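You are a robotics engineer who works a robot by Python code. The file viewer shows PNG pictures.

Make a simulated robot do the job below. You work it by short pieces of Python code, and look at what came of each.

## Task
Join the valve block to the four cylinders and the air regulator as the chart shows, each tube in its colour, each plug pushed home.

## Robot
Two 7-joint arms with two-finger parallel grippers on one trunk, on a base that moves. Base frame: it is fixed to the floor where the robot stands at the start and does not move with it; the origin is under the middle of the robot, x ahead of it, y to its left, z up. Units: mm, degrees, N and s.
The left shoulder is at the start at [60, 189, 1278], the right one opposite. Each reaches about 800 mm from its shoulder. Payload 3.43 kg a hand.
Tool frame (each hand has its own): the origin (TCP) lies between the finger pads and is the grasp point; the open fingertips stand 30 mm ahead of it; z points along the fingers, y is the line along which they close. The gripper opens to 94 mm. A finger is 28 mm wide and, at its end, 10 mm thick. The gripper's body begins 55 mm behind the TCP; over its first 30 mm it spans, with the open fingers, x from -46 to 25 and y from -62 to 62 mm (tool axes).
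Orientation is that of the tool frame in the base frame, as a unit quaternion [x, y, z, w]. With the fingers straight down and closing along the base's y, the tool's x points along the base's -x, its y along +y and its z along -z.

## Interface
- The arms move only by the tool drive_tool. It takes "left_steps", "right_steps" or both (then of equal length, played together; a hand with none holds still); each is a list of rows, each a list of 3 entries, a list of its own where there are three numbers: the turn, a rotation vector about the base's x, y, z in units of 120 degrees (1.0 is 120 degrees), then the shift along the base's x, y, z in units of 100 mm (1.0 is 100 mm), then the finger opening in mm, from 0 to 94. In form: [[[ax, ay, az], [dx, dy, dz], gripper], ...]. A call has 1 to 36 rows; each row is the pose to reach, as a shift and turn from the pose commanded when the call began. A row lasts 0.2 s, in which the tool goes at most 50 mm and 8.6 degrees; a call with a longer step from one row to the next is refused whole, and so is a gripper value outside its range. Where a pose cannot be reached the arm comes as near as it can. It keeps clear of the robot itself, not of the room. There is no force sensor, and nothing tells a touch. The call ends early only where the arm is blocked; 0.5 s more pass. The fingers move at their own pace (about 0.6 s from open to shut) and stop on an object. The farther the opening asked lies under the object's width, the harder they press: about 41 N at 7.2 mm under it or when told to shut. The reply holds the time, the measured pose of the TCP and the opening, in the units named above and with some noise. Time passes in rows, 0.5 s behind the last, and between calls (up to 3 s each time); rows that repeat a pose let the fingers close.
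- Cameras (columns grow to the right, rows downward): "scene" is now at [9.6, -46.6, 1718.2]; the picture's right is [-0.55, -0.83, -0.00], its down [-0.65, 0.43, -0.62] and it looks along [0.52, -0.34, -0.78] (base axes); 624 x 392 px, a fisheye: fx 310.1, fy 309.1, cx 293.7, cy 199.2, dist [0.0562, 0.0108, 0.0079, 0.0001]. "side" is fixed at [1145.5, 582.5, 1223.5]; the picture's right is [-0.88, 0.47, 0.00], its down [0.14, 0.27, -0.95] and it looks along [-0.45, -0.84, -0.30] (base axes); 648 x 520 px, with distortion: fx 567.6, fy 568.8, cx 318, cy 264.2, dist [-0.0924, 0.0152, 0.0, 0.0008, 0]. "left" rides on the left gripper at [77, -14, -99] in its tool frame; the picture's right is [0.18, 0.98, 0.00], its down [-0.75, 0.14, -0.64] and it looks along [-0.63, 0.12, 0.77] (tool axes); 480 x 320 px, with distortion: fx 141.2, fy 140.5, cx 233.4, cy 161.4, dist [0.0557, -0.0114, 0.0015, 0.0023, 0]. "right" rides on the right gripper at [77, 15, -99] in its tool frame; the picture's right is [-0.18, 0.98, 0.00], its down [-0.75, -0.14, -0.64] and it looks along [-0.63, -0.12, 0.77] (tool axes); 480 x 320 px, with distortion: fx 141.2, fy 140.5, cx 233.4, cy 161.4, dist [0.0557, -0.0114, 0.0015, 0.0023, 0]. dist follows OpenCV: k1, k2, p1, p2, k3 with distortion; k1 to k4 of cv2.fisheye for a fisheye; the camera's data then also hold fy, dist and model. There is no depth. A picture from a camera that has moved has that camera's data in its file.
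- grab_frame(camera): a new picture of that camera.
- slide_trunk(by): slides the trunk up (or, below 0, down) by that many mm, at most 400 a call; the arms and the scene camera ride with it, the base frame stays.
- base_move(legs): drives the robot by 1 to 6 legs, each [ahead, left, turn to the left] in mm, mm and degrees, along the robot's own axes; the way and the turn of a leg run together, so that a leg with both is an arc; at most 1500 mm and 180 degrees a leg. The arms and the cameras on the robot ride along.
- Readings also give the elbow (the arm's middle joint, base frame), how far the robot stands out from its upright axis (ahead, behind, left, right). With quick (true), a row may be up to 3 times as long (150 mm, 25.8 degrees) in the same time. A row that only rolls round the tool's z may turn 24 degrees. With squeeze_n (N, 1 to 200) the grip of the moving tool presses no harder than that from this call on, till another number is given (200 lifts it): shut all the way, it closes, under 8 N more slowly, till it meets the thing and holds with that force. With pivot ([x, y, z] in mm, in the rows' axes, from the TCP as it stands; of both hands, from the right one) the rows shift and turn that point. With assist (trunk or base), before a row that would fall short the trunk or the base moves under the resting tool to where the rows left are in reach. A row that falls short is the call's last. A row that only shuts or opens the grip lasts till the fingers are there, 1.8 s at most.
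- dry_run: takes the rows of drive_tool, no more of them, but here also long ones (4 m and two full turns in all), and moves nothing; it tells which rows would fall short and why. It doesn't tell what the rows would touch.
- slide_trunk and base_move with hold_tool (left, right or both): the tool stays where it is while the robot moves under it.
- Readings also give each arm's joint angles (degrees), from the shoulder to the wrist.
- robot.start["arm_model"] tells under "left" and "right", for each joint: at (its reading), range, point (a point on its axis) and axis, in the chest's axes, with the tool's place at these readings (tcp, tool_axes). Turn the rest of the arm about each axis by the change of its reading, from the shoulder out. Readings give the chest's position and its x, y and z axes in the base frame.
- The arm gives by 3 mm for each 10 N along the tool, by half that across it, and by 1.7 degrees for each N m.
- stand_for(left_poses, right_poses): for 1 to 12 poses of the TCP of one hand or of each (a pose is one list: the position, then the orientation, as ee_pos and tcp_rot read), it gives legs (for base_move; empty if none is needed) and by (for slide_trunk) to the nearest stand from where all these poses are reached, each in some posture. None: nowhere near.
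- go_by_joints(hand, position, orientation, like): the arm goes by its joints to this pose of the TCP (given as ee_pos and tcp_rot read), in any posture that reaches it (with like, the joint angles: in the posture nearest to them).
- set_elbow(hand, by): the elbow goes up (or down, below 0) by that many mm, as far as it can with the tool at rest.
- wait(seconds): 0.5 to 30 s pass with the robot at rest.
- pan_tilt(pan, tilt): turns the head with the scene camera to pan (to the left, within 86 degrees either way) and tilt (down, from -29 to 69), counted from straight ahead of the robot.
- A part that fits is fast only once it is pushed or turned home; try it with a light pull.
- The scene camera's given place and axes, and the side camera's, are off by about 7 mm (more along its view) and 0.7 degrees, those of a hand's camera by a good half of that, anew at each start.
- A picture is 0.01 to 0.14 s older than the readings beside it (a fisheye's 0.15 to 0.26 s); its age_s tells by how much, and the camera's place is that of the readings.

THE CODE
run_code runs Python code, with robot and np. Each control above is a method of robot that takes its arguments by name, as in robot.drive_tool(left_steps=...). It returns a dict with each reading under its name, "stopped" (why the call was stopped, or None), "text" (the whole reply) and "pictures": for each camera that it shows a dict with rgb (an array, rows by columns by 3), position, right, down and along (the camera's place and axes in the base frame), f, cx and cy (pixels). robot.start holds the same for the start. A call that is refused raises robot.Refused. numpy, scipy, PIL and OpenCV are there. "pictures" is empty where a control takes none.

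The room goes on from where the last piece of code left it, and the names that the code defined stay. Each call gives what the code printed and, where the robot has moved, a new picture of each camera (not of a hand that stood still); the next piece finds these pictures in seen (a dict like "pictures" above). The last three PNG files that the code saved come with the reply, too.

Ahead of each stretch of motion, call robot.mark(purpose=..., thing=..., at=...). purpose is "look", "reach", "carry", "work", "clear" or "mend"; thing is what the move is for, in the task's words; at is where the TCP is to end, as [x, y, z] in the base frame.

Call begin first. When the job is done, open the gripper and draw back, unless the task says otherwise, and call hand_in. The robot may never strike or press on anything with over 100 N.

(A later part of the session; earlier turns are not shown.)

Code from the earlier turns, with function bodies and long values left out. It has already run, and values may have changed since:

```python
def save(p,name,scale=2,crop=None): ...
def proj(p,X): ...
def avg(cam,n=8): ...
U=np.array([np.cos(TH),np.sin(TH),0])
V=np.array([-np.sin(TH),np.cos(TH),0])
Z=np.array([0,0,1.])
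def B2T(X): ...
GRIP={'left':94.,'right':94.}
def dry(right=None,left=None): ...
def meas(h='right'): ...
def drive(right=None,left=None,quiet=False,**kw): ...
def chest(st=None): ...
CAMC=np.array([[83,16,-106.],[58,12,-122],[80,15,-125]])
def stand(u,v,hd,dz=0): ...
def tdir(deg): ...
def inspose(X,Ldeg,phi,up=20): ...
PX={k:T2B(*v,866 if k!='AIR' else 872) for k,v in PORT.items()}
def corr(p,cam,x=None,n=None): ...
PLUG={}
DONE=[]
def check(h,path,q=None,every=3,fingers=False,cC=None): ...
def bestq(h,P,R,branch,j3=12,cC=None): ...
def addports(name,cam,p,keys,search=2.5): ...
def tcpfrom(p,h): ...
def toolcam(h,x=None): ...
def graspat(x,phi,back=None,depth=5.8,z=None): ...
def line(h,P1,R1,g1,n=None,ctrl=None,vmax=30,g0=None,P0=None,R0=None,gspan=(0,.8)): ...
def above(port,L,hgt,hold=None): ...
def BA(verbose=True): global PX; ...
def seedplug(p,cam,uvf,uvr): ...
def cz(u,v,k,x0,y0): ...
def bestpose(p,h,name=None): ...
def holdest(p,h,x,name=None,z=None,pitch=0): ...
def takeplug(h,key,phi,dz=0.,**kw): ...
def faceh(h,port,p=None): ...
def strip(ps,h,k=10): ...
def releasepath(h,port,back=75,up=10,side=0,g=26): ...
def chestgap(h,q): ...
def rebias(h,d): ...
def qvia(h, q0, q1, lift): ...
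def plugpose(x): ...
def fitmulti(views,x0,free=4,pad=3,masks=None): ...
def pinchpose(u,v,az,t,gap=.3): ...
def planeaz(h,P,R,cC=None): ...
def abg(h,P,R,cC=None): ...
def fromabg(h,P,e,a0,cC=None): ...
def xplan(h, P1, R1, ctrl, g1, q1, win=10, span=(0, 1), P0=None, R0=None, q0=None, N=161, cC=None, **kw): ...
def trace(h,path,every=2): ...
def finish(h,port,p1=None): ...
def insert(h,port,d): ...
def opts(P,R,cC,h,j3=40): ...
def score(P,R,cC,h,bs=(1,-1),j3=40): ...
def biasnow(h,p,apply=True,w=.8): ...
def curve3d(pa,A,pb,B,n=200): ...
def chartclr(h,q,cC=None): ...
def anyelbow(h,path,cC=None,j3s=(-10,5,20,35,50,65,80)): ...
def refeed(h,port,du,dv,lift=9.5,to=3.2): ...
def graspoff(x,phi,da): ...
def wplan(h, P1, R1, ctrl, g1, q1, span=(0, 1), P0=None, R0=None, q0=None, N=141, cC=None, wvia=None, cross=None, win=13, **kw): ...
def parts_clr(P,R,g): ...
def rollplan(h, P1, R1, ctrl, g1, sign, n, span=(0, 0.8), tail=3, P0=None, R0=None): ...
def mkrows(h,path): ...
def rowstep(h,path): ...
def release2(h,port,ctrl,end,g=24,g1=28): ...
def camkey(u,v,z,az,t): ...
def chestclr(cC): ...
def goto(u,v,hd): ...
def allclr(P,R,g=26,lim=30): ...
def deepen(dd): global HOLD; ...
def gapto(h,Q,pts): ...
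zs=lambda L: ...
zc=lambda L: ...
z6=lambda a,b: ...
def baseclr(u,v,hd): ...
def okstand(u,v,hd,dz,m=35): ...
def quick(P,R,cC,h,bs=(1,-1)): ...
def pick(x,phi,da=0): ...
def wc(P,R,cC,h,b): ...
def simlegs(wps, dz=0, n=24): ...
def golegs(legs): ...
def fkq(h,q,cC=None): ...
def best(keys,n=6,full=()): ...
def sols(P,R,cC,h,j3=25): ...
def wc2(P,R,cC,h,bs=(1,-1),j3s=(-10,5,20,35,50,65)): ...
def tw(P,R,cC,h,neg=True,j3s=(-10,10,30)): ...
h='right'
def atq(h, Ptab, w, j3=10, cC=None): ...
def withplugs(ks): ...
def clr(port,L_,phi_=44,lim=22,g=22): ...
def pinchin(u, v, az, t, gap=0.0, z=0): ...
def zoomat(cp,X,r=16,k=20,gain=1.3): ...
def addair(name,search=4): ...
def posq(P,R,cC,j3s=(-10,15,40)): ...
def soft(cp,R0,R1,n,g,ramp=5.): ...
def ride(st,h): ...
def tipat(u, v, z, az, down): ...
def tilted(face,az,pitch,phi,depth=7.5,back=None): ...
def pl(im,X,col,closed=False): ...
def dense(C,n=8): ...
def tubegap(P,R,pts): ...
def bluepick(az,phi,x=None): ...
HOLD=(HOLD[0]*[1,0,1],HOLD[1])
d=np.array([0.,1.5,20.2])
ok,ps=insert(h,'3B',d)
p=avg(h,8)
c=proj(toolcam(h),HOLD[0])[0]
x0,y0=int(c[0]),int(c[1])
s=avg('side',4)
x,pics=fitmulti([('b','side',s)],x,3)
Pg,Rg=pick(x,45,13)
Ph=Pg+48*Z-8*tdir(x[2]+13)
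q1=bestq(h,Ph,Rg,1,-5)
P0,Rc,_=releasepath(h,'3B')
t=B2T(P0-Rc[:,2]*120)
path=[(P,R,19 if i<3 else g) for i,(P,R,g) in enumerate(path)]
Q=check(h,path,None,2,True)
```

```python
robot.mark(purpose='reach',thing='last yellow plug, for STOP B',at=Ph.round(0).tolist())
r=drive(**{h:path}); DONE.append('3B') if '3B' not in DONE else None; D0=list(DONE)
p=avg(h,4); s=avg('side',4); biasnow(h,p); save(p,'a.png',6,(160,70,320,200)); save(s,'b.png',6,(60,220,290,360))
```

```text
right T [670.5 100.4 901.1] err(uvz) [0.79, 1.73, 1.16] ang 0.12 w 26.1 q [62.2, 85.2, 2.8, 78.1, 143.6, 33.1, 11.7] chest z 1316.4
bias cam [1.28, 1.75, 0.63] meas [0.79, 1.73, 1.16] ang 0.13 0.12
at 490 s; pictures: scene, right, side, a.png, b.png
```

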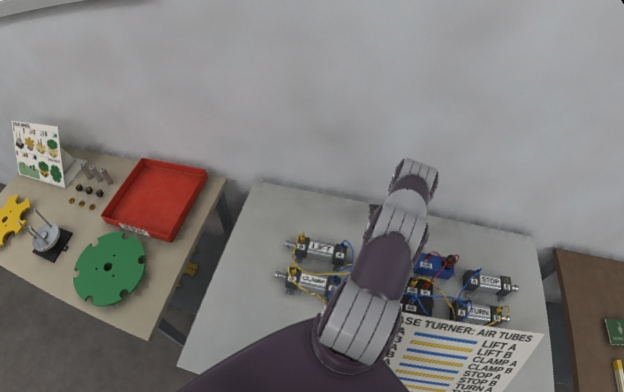

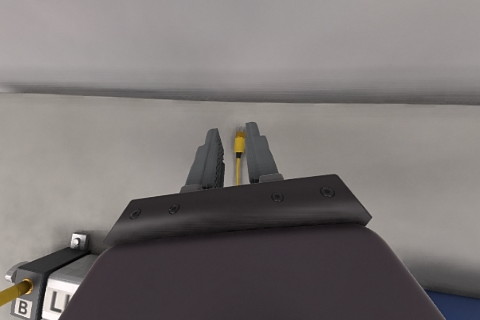

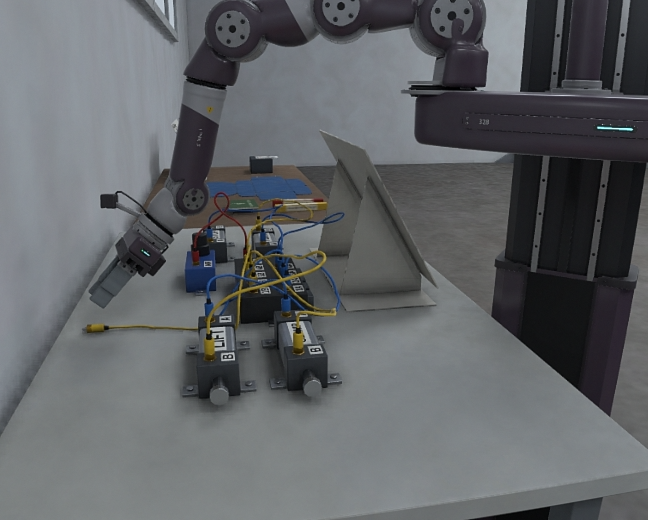

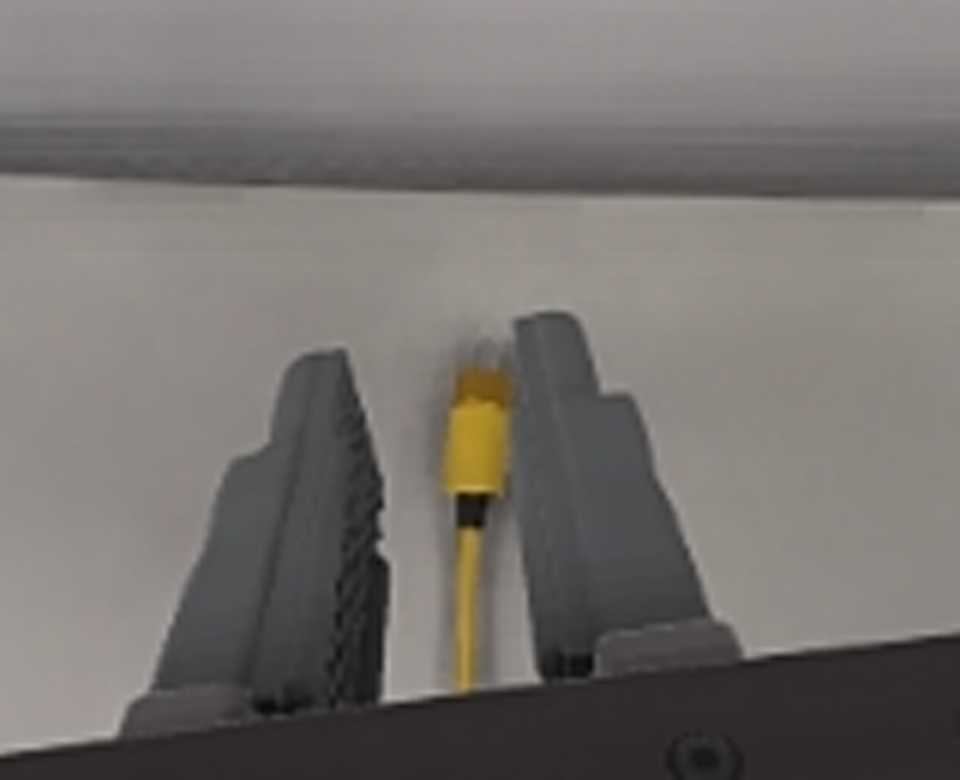

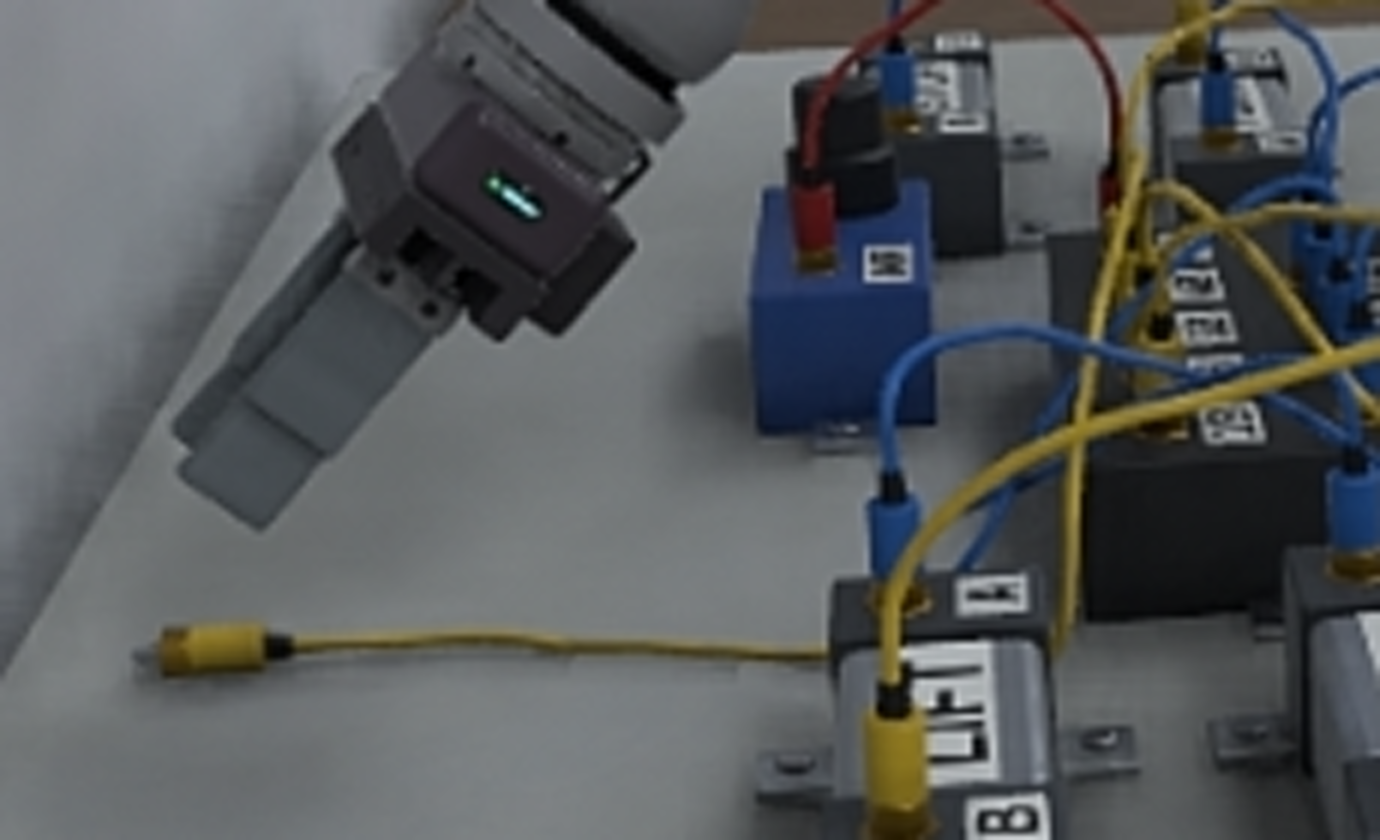

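```python
x,pics=fitmulti([('a',h,p),('b','side',s)],x,3); x1,_=fitmulti([('a',h,p)],x,3)
xx=np.r_[x1[:2],x1[2],0,0]; az_h=12.
xo=graspoff(xx,45,az_h-xx[2]); PLUG['tmp']=xo; Pg,Rg=graspat(xo,45)
pth=line(h,Pg,Rg,GRIP[h],n=4,ctrl=[Pg+18*Z]); t_=dry(**{h:pth})['text']; print(t_[:100],allclr(Pg,Rg,26,40)); Q=check(h,pth,None,3,True)
if t_.startswith('every') and abs(az_h-xx[2])<17:
    robot.mark(purpose='reach',thing='last yellow plug, for STOP B',at=Pg.round(0).tolist())
    p=takeplug(h,'tmp',45,dz=-.6)
    p=avg(h,8); HOLD,pic=holdest(p,h,xo); HOLD=(HOLD[0]*[1,0,1],HOLD[1]); save(pic,'a.png',1)
    Pt,Rt=bestpose(p,h); print(B2T(Pt).round(2),B2T(tcpfrom(p,h)[0]).round(2),B2T(meas(h)[0]).round(2))
    s=avg('side',6); save(s,'b.png',14,(70,285,140,345))
del PLUG['tmp']
```

```text
fit [711.5, 104.3, 0.0, 0.0, 0.0] rms 0.74
fit [711.7, 104.3, 0.1, 0.0, 0.0] rms 0.72
every row is in reach {'wall': np.float64(38.1), 'table': np.float64(0.8)}
0 [672. 100. 893.] [ 62  87   2  76 143  32  12] e 0.000 clr 42 table
3 [679. 100. 852.] [ 61  97   0  66 143  30  15] e 0.000 clr 1 table
rows 4 min clr 1 table at 3 max e 0.000 max dq [0. 4. 1. 4. 0. 1. 1.] steps 17.3 0.4
right T [677.5  99.8 851.3] err(uvz) [-1.14, -0.4, -0.04] ang 0.09 w 12.7 q [61.7, 96.2, 1.0, 65.9, 142.5, 30.4, 14.6] chest z 1317.0
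from table: face [7.18, -0.17, 41.08] phi 45.0 yaw 0.1 depth 6.9 foot s -22.6 front corner s -3.2
in hand face [6.82, 0.16, 40.71] phi 45.0 yaw 0.0 depth 6.9 foot s -22.1 front corner s -2.7 x [-0.51, 0.16] e 4.3
[678.1  99.9 850.8] [678.4  99.9 850.6] [677.5  99.8 851.3]
at 492 s; pictures: scene, right, side, a.png, b.png
```

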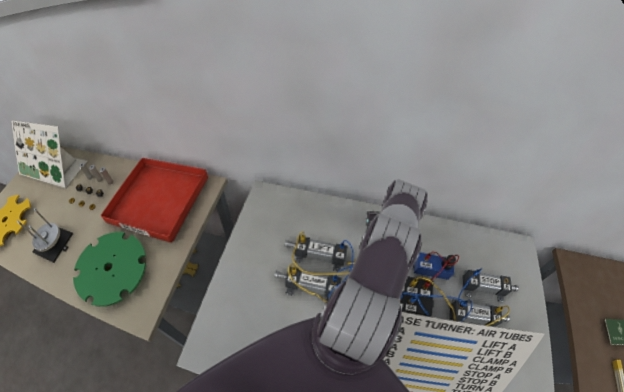

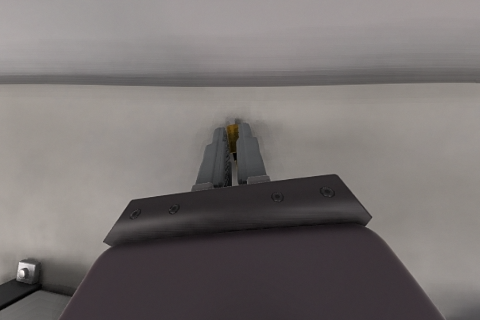

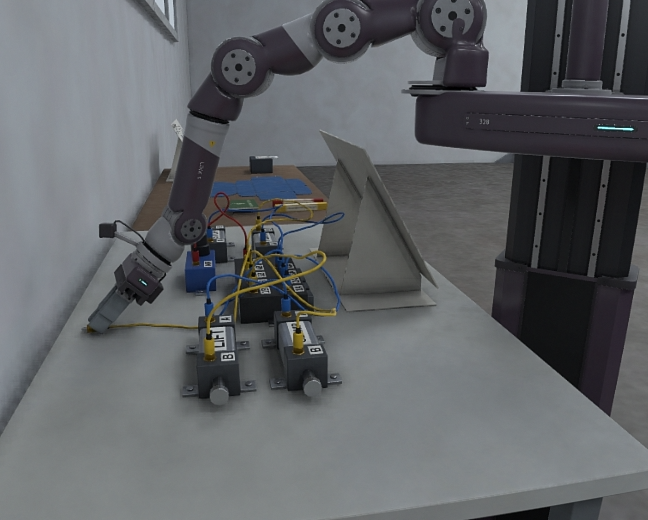

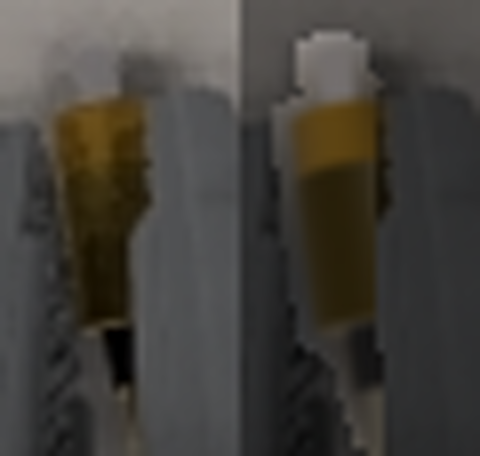

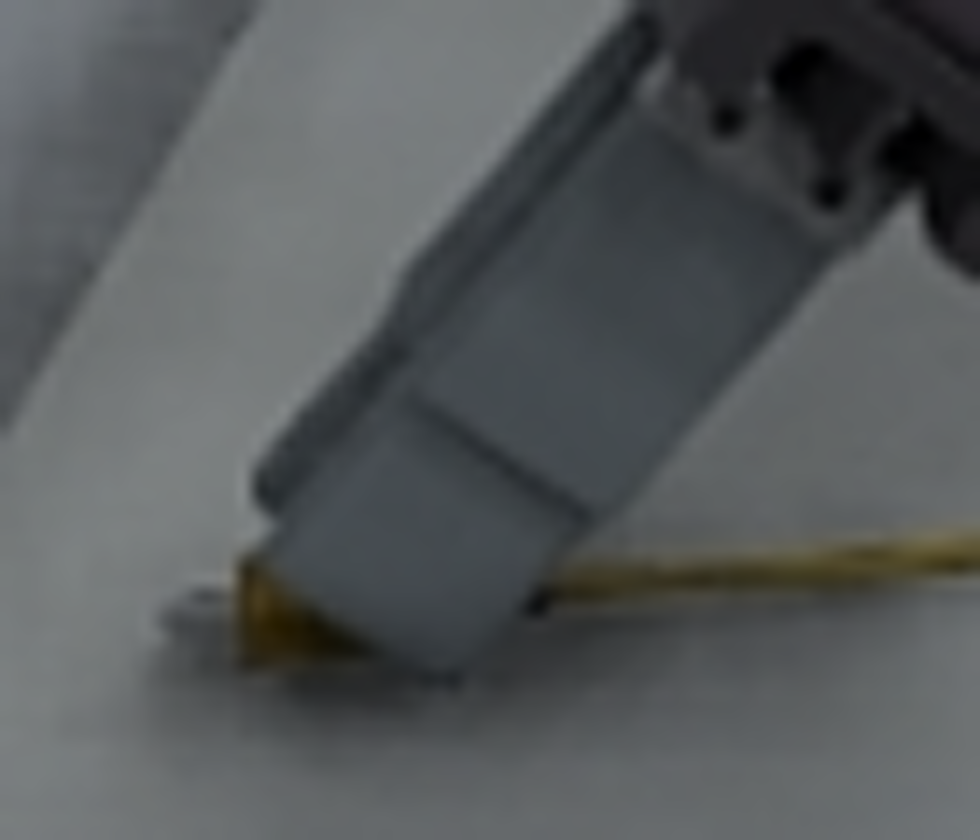

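```python
ST5=(-2,-100,25,38)
for wps in ([ST5[:3]],[(-75,150,36),ST5[:3]],[(-70,120,25),ST5[:3]]):
    legs,rec=simlegs(wps,38,16)
legs,rec=simlegs([ST5[:3]],38,12); print(rec.round(0))
P1,R1,q1=atq(h,(505,170,1090),(128,27,18),3); a=R1@HOLD[1]; print(q1.round(0),np.round([a@U,a@V,a[2]],2))
c_,C_=chest()
for r_ in rec[::2]:
    cN=stand(*r_[:3],38); M=cN[1]@C_.T; print(B2T(cN[0]+M@(P1-c_)).round(0),end=' ')
```

```text
legs [[-168.3, -318.0, -23.0]] min leg/col/chest [39. 14. 21.]
legs [[-83.8, -63.9, -12.0], [-64.1, -252.8, -11.0]] min leg/col/chest [39. 31. 39.]
legs [[-91.6, -99.3, -23.0], [-31.3, -228.1, 0.0]] min leg/col/chest [39. 31. 38.]
legs [[-168.3, -318.0, -23.0]] min leg/col/chest [39. 14. 21.]
[[ -56.  253.   48.   39.   31.   49.]
 [ -45.  222.   46.   50.   25.   27.]
 [ -35.  191.   44.   59.   20.   24.]
 [ -27.  160.   42.   67.   17.   22.]
 [ -20.  128.   40.   74.   15.   21.]
 [ -14.   96.   38.   93.   14.   21.]
 [  -9.   63.   35.  122.   14.   22.]
 [  -5.   31.   33.  156.   15.   24.]
 [  -2.   -2.   31.  193.   18.   27.]
 [  -1.  -35.   29.  219.   22.   31.]
 [  -1.  -67.   27.  197.   27.   38.]
 [  -2. -100.   25.  173.   33.   45.]]
[ 59.  40.   3. 131. 128.  27.  18.] [ 0.9  0.4 -0.2]
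[ 506.  172. 1090.] [ 519.   69. 1090.] [ 524.  -35. 1090.] [ 521. -139. 1090.] [ 512. -242. 1090.] [ 494. -344. 1090.]
at 492 s; pictures: none, as the robot has not moved
```

```python
path=wplan(h,P1,R1,[(678,100,950),(640,125,1075)],0,q1,span=(.15,1),wmax=7.6)
Q=check(h,path,None,2,True); t_=dry(**{h:path})['text']; print(t_[:100], min(chestgap(h,q) for q in Q)); assert t_.startswith('every')
robot.mark(purpose='carry',thing='yellow plug to STOP B',at=above('SB',46,20)[0].round(0).tolist())
r=drive(**{h:path}); s=avg('side',4); sc=avg('scene',4); p=avg(h,3)
save(s,'a.png',6,(150,140,360,360)); save(sc,'b.png',7,(270,220,450,340))
```

```text
0 [678. 100. 865.] [ 62  94   1  68 142  30  15] e 0.000 clr 14 table
2 [668. 106. 937.] [ 61  78   3  83 141  30  16] e 0.000 clr 52 wall
4 [ 637.  120. 1010.] [ 61  63   4  99 136  29  17] e 0.000 clr 83 wall
6 [ 582.  143. 1065.] [ 60  49   5 114 131  28  18] e 0.000 clr 136 wall
8 [ 518.  166. 1088.] [ 59  40   6 127 128  27  19] e 0.000 clr 152 plugLA
9 [ 505.  170. 1090.] [ 59  38   7 129 127  27  19] e 0.000 clr 153 plugLA
rows 10 min clr 14 table at 0 max e 0.000 max dq [1. 8. 1. 8. 3. 1. 1.] steps 40.5 3.3
every row is in reach 136.32721570879534
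right T [ 504.1  169.4 1089.4] err(uvz) [-0.95, -0.62, -0.6] ang 0.38 w 12.6 q [59.2, 35.4, 10.7, 127.5, 127.1, 26.7, 19.0] chest z 1317.0
at 494 s; pictures: scene, right, side, a.png, b.png
```

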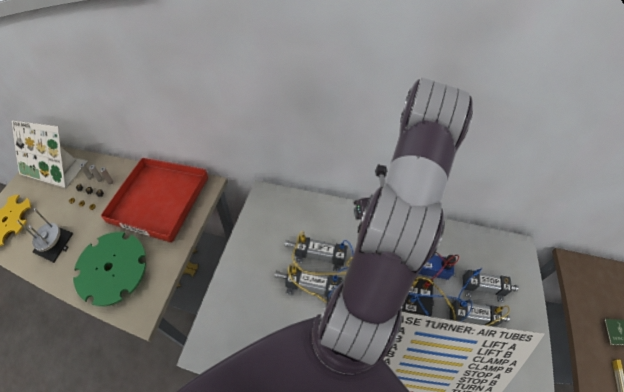

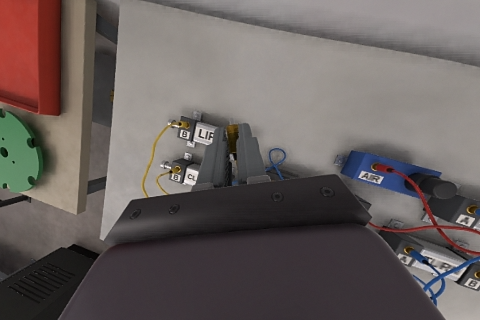

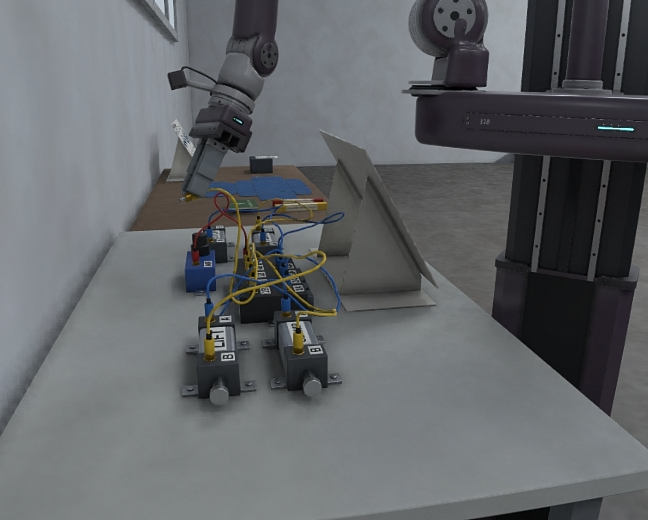

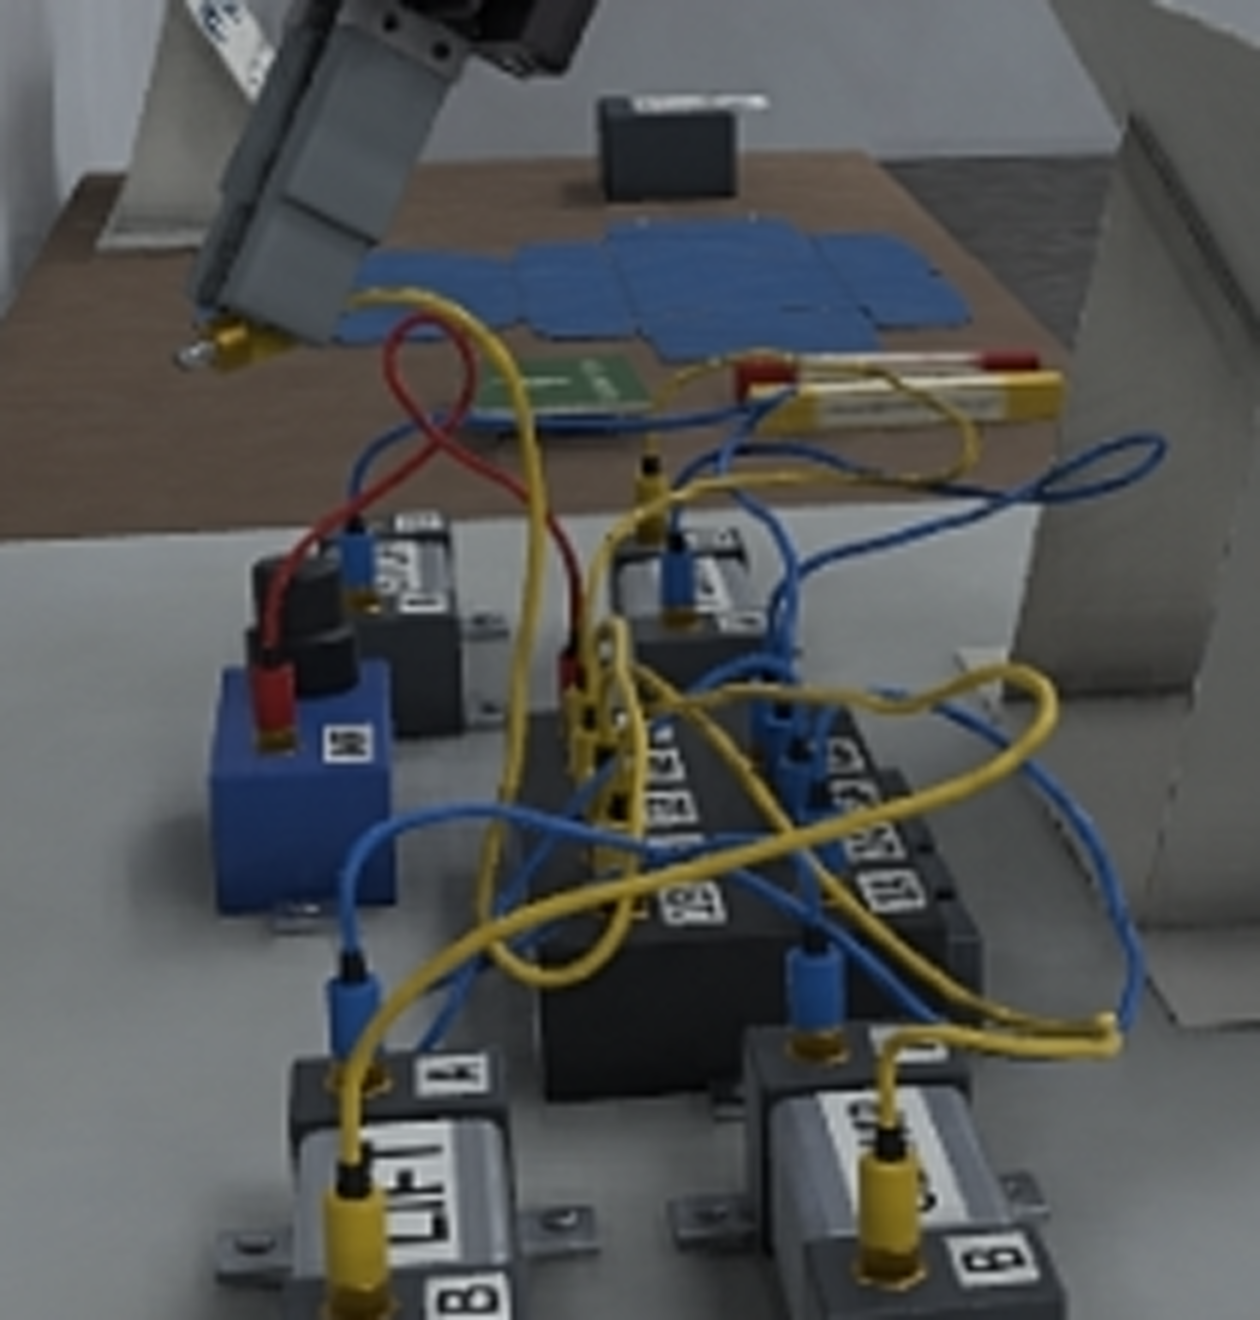

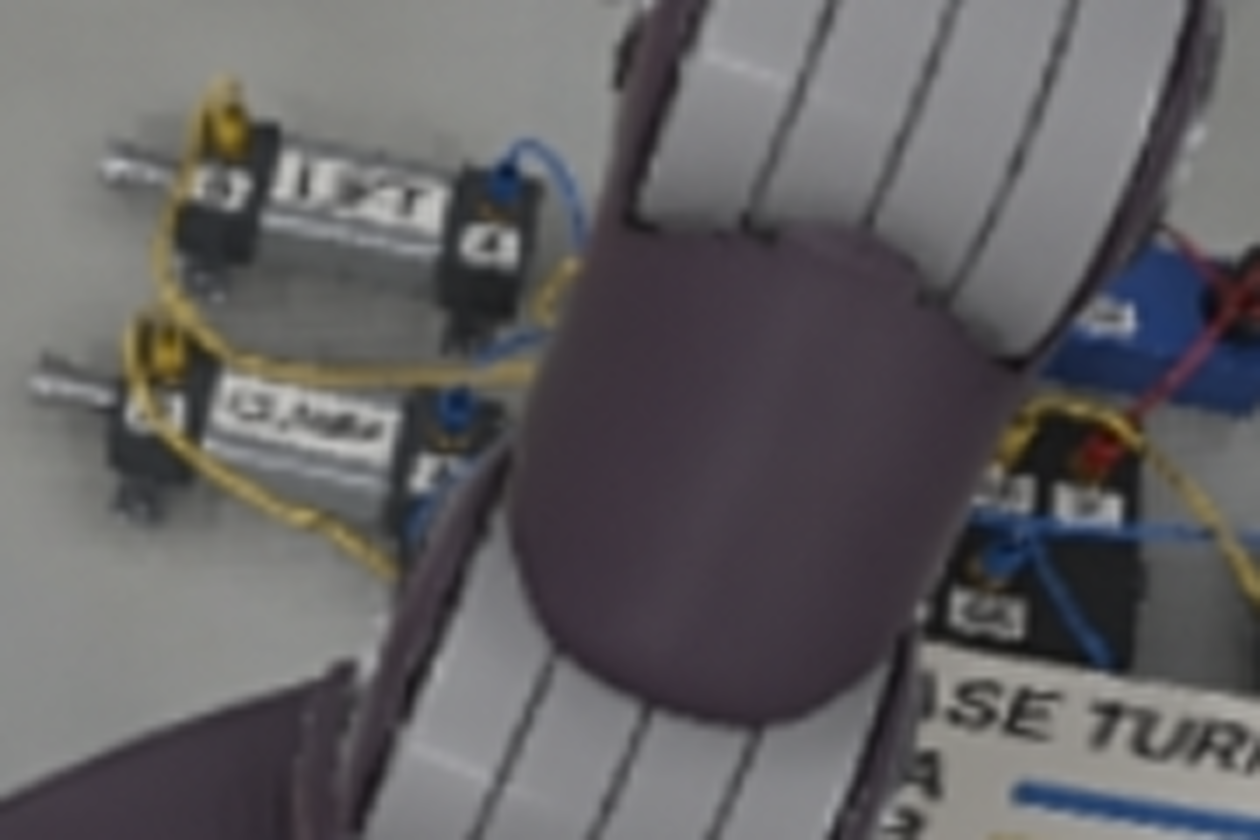

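```python
legs,rec=simlegs([(-75,150,36)],38,12)
robot.mark(purpose='carry',thing='yellow plug to STOP B',at=above('SB',46,20)[0].round(0).tolist())
r=golegs(legs); s=avg('side',3); sc=avg('scene',3)
save(s,'a.png',6,(150,140,360,360)); save(sc,'b.png',7,(220,220,420,350))
```

```text
legs [[-83.8, -63.9, -12.0]] min leg/col/chest [39. 31. 39.]
(np.float64(-73.4), np.float64(144.9), 35.8, 1317.5) None [ 457.  -47. 1089.   13.   31.    5.] [ -43.  751. 1276.  130.  -11.  -29.]
at 498 s; pictures: scene, right, left, side, a.png, b.png
```

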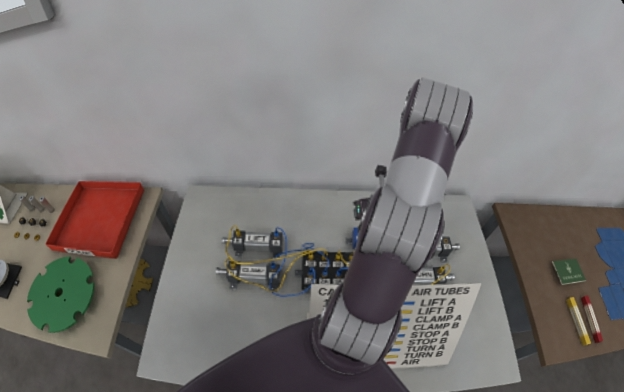

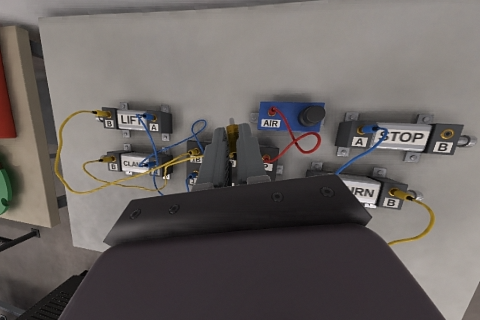

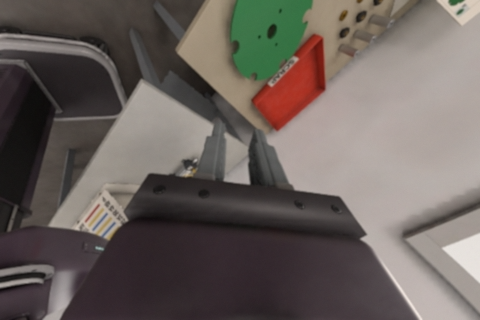

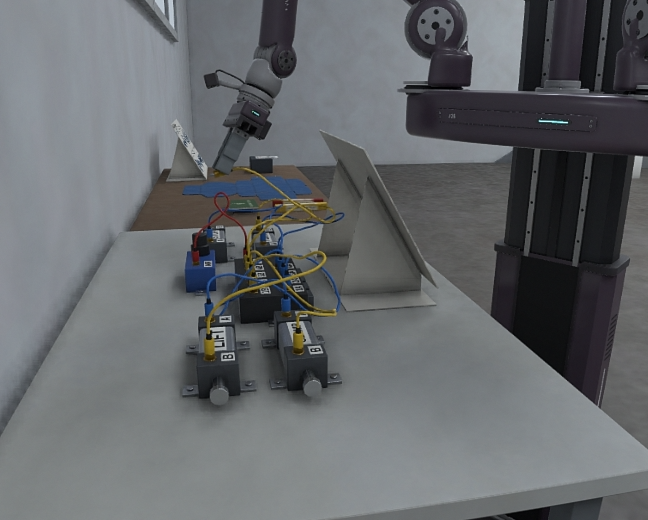

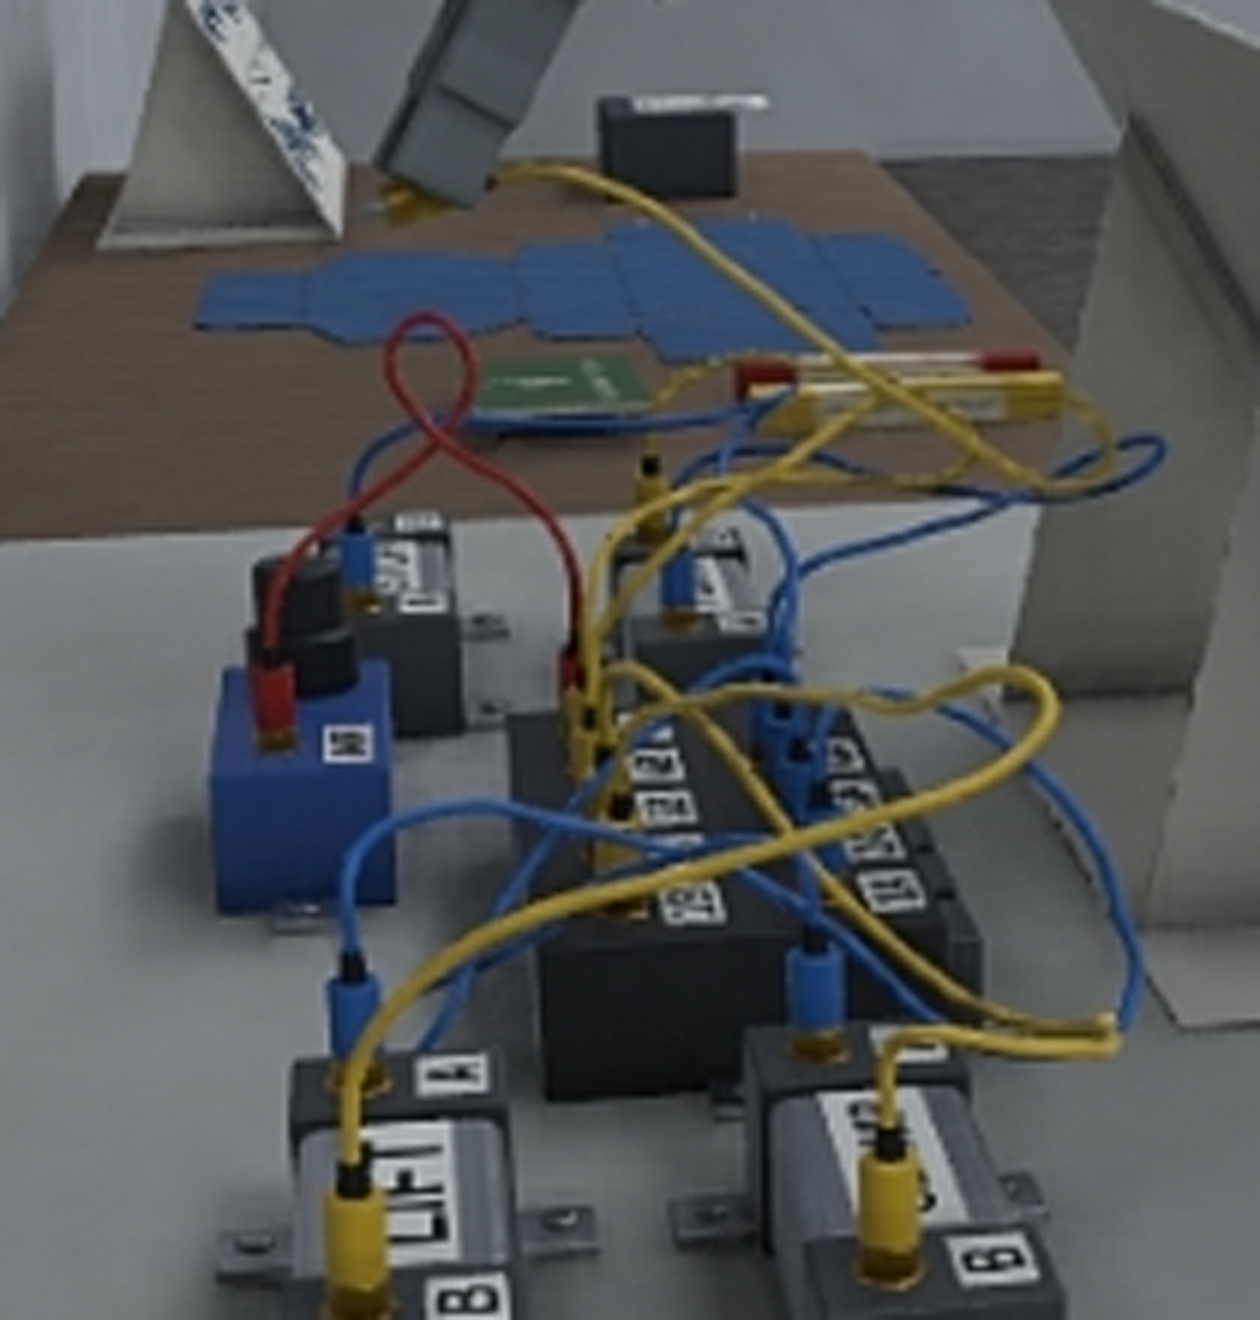

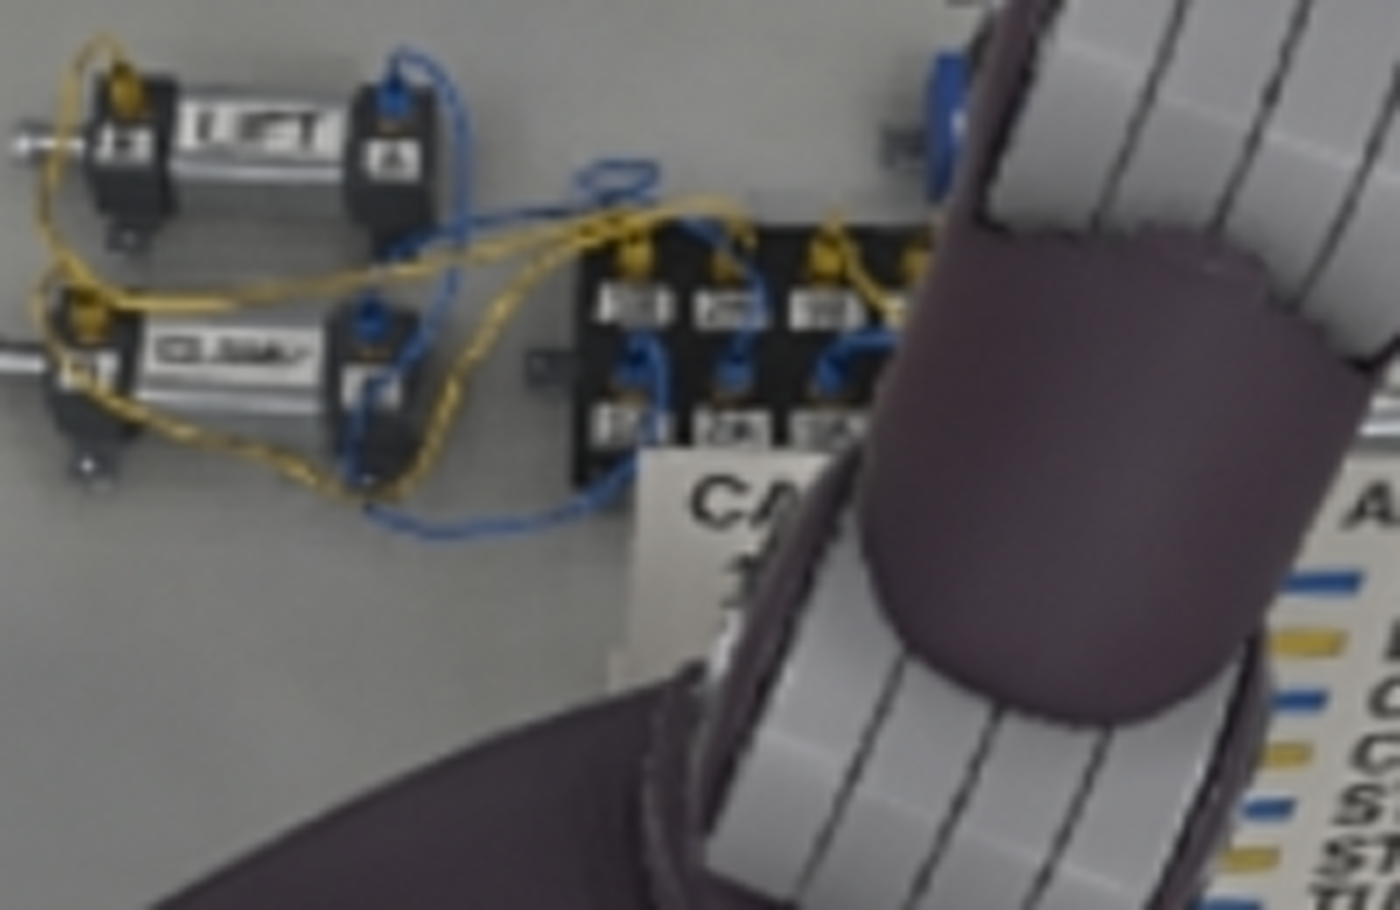

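```python
ST5=(-2,-85,25,38); cN=stand(*ST5)
for L in (44,50): print(L,sols(*inspose(PX['SB'],L,45,-7),cN,h,-10))
legs,rec=simlegs([ST5[:3]],38,14)
assert rec[:,3].min()>25 and rec[:,4].min()>25 and rec[:,5].min()>32
robot.mark(purpose='carry',thing='yellow plug to STOP B',at=above('SB',46,20)[0].round(0).tolist())
r=golegs(legs); s=avg('side',4); sc=avg('scene',4); p=avg(h,3)
save(s,'a.png',7,(170,130,350,300)); save(sc,'b.png',7,(200,210,400,340))
```

```text
44 [31, 107, -12, 49, 145, -72, -28] tw 117 c27Scyl g136
50 [29, 105, -12, 57, 141, -66, -26] tw 114 c22plugSA g143
legs [[-54.8, -234.8, -10.8]] min leg/col/chest [88. 33. 45.]
(np.float64(-3.8), np.float64(-74.6), 25.2, 1316.6) None [ 482. -371. 1088.    3.   31.    5.] [ 139.  506. 1275.  119.  -11.  -29.]
at 501 s; pictures: scene, right, left, side, a.png, b.png
```

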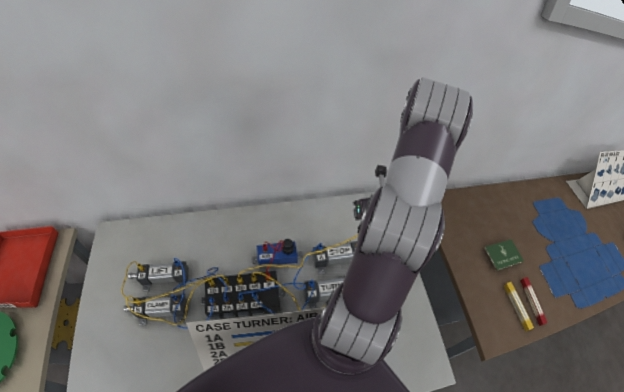

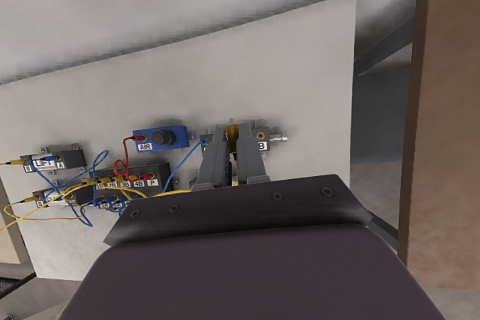

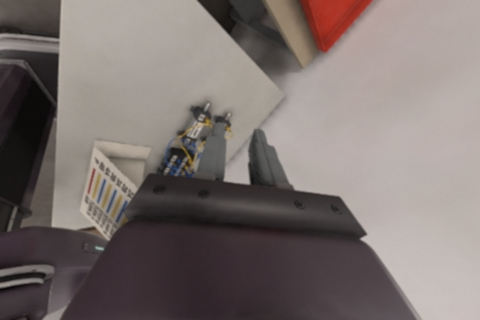

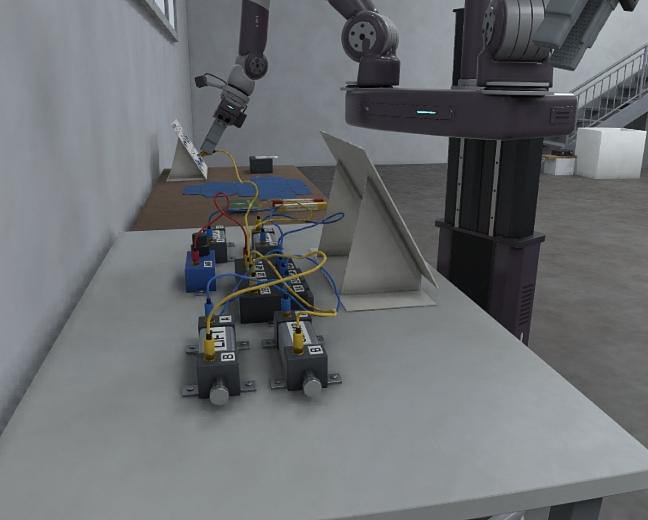

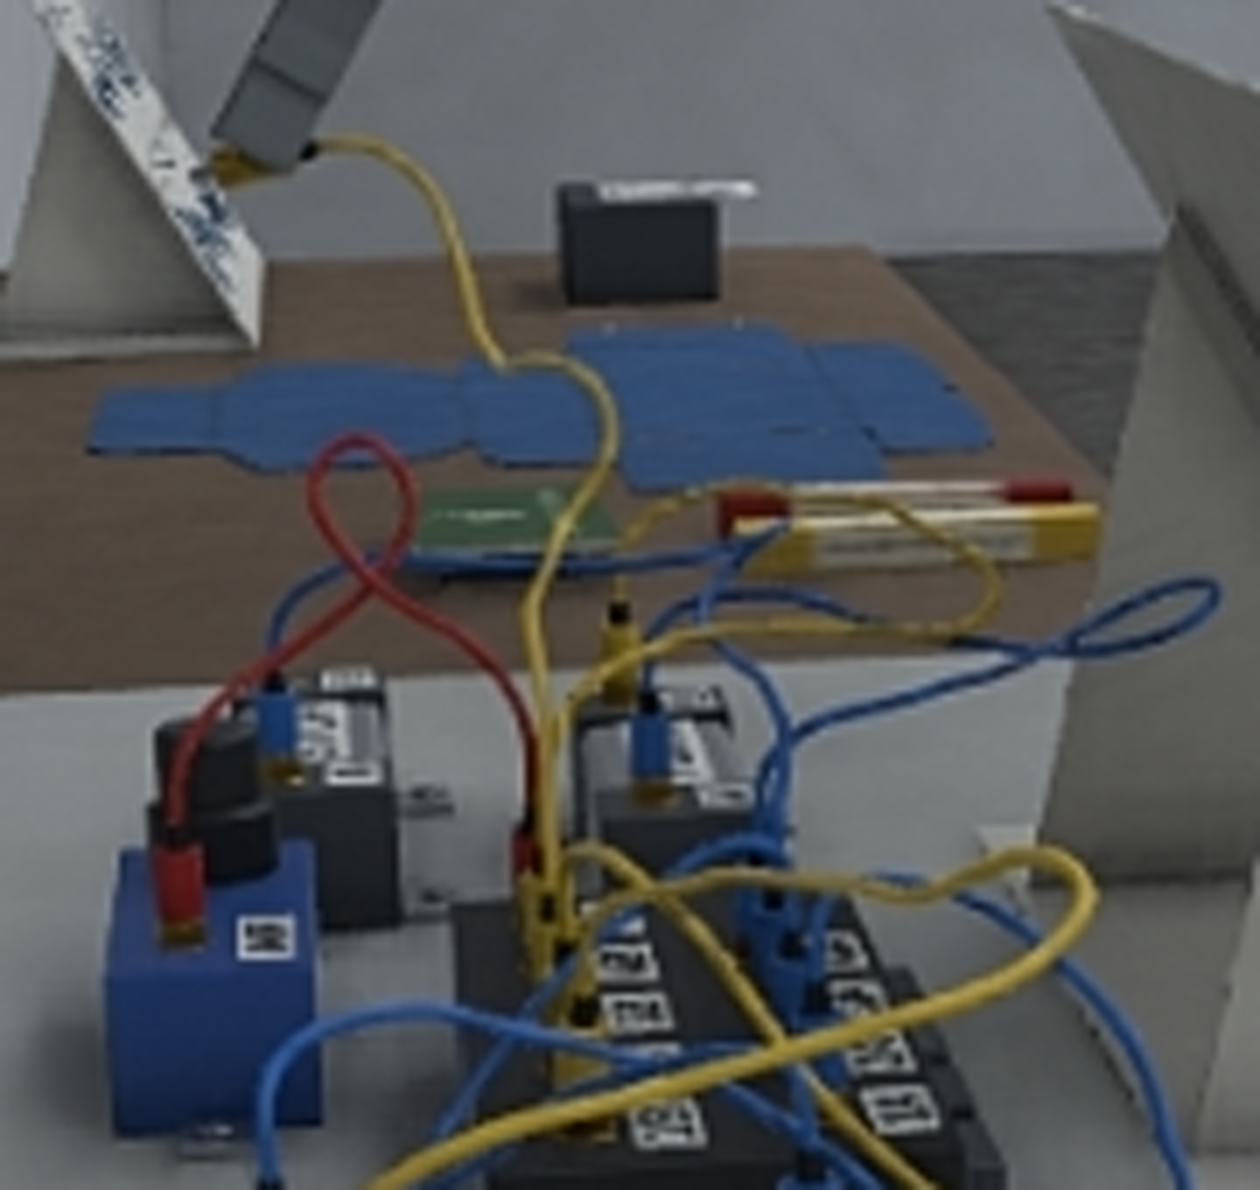

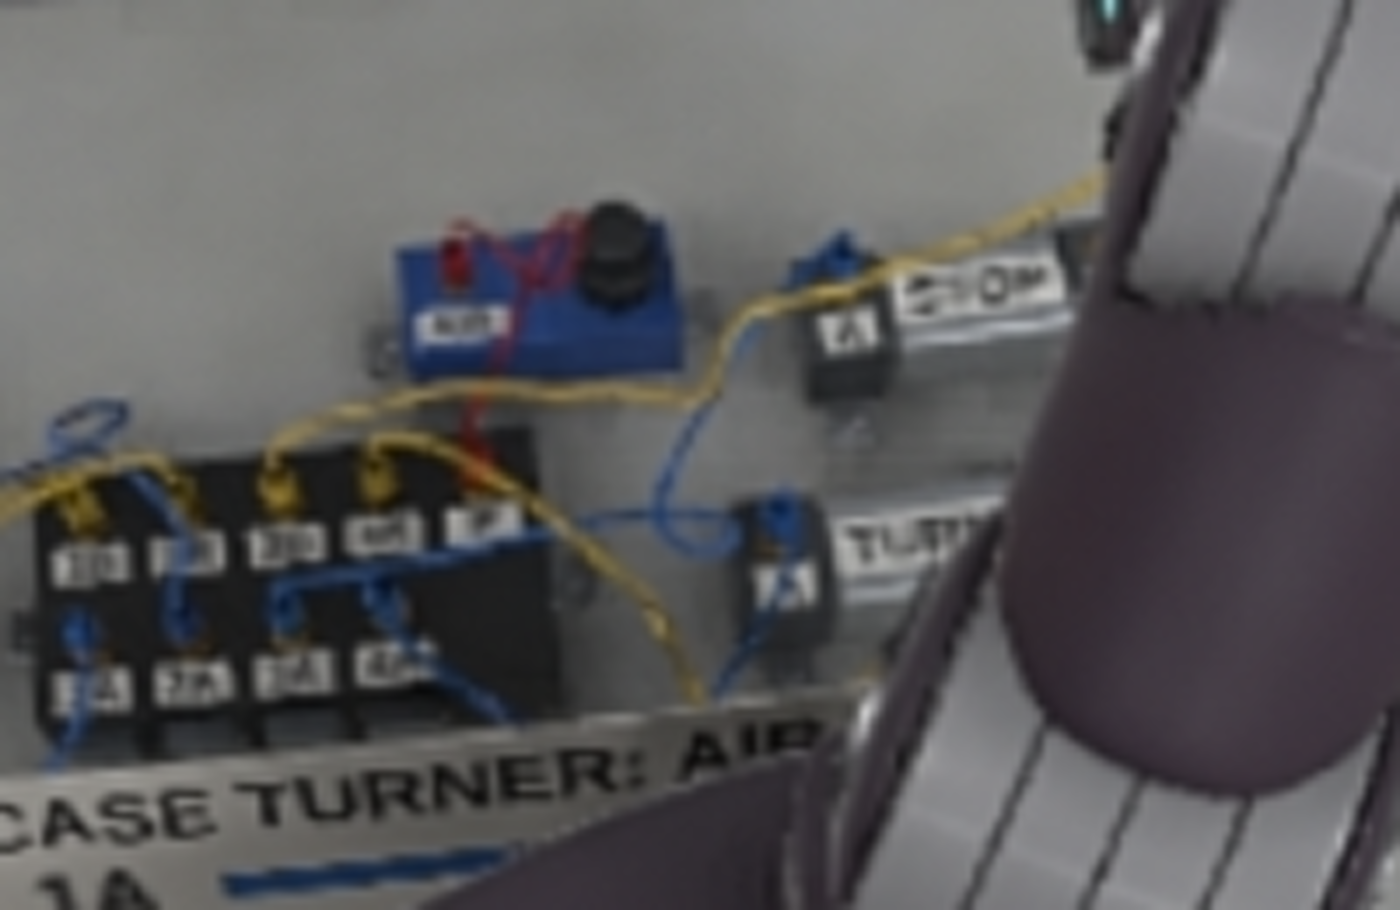

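```python
for L in (42,46,50): print(L,sols(*above('SB',L,-7),chest(),h,-10),clr('SB',L,45,35))
pics=addports('R28',h,p,['SB'],4); print(); BA(False)
P2,R2=above('SB',46,20); q2=bestq(h,P2,R2,-1,-8); print(q2.round(0),B2T(P2))
path=wplan(h,P2,R2,[(497,-378,1045),(520,-376,1000)],0,q2,span=(0,.88),cross=130,win=18,wmax=7.6)
Q=check(h,path,None,2,True); print(dry(**{h:path})['text'][:200], min(chestgap(h,q) for q in Q),rowstep(h,path))
for P,R,g in path[::2]:
    a=R@HOLD[1]; print(B2T(P+R@HOLD[0]).round(0),np.round([a@U,a@V,a[2]],2),'cam',B2T(P+R@CAMC[0]).round(0),'span',round(np.linalg.norm(P+R@HOLD[0]-36*a-PX['3B']-36*Z)))
c3=curve3d(corr(sc,'scene'),[cz(*b,7,200,210) for b in [(275,455),(330,418),(430,392),(560,392),(695,400),(745,320),(850,285),(980,240),(1100,180)]],corr(s,'side'),[cz(*a,7,170,130) for a in [(547,880),(545,720),(530,610),(565,530),(610,430),(560,365),(500,365),(450,240),(390,150),(315,150)]]); print(c3.round(0).tolist())
```

```text
42 [32, 103, -12, 55, 146, -71, -26] tw 119 c37plugSA g145 {'table': 28, 'Sfeet': 22, 'Srod': 14, 'plugSA': 34}
46 [31, 101, -12, 60, 143, -68, -26] tw 117 c33plugSA g149 {'table': 28, 'Sfeet': 22, 'Srod': 15, 'plugSA': 28}
50 [30, 99, -12, 64, 140, -64, -25] tw 114 c31plugSA g153 {'table': 28, 'Sfeet': 22, 'Srod': 15, 'plugSA': 23}
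R28 SB [ 496.1 -395.1] amp 58 rel 0.12; 
[ 31.  93.  -8.  65. 143. -67. -25.] [ 512.7 -378.7  923.5]
0 [ 484. -371. 1083.] [ 58  37  11 126 128  24  18] e 0.000 clr 159 chart
2 [ 490. -374. 1066.] [ 53  39  10 121 129  13  14] e 0.000 clr 157 plugSA
4 [ 495. -375. 1052.] [ 48  43   7 117 126   2  12] e 0.000 clr 149 plugSA
6 [ 500. -376. 1039.] [ 44  53  -6 119 128 -10   4] e 0.000 clr 138 plugSA
8 [ 504. -376. 1026.] [ 39  59  -8 113 130 -22  -3] e 0.000 clr 123 Scyl
10 [ 508. -377. 1010.] [ 35  66  -9 104 132 -35 -10] e 0.000 clr 106 Scyl
12 [ 512. -377.  985.] [ 31  77 -11  90 137 -52 -18] e 0.000 clr 82 Scyl
14 [ 514. -378.  937.] [ 31  94 -13  70 143 -67 -25] e 0.000 clr 36 Scyl
15 [ 513. -379.  924.] [ 31  96 -13  67 143 -67 -25] e 0.000 clr 22 Scyl
rows 16 min clr 22 Scyl at 15 max e 0.000 max dq [ 2.  8.  9. 11.  4. 10.  5.] steps 28.2 6.9
every row is in reach 159.7735180726836 7.201170615663436
[ 510. -368. 1051.] [ 1.   0.1 -0.3] cam [ 507. -394. 1215.] span 405
[ 511. -372. 1030.] [ 0.9  0.1 -0.4] cam [ 532. -376. 1195.] span 405
[ 511. -375. 1014.] [ 0.8  0.2 -0.6] cam [ 553. -354. 1173.] span 407
[ 509. -379.  999.] [ 0.7  0.2 -0.7] cam [ 570. -331. 1146.] span 409
[ 508. -384.  986.] [ 0.5  0.2 -0.8] cam [ 583. -310. 1114.] span 411
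[ 505. -389.  971.] [ 0.4  0.1 -0.9] cam [ 594. -293. 1074.] span 412
[ 502. -394.  949.] [ 0.1  0.1 -1. ] cam [ 607. -287. 1021.] span 410
[ 497. -396.  903.] [-0.  0. -1.] cam [ 618. -293.  953.] span 404
[[426.0, -4.0, 914.0, 0.0], [423.0, -32.0, 948.0, 0.0], [424.0, -75.0, 961.0, 1.0], [421.0, -128.0, 951.0, 1.0], [417.0, -185.0, 934.0, 1.0], [409.0, -202.0, 1016.0, 1.0], [422.0, -247.0, 1009.0, 0.0], [428.0, -300.0, 1020.0, 1.0], [434.0, -348.0, 1043.0, 0.0]]
at 501 s; pictures: scene, side
```

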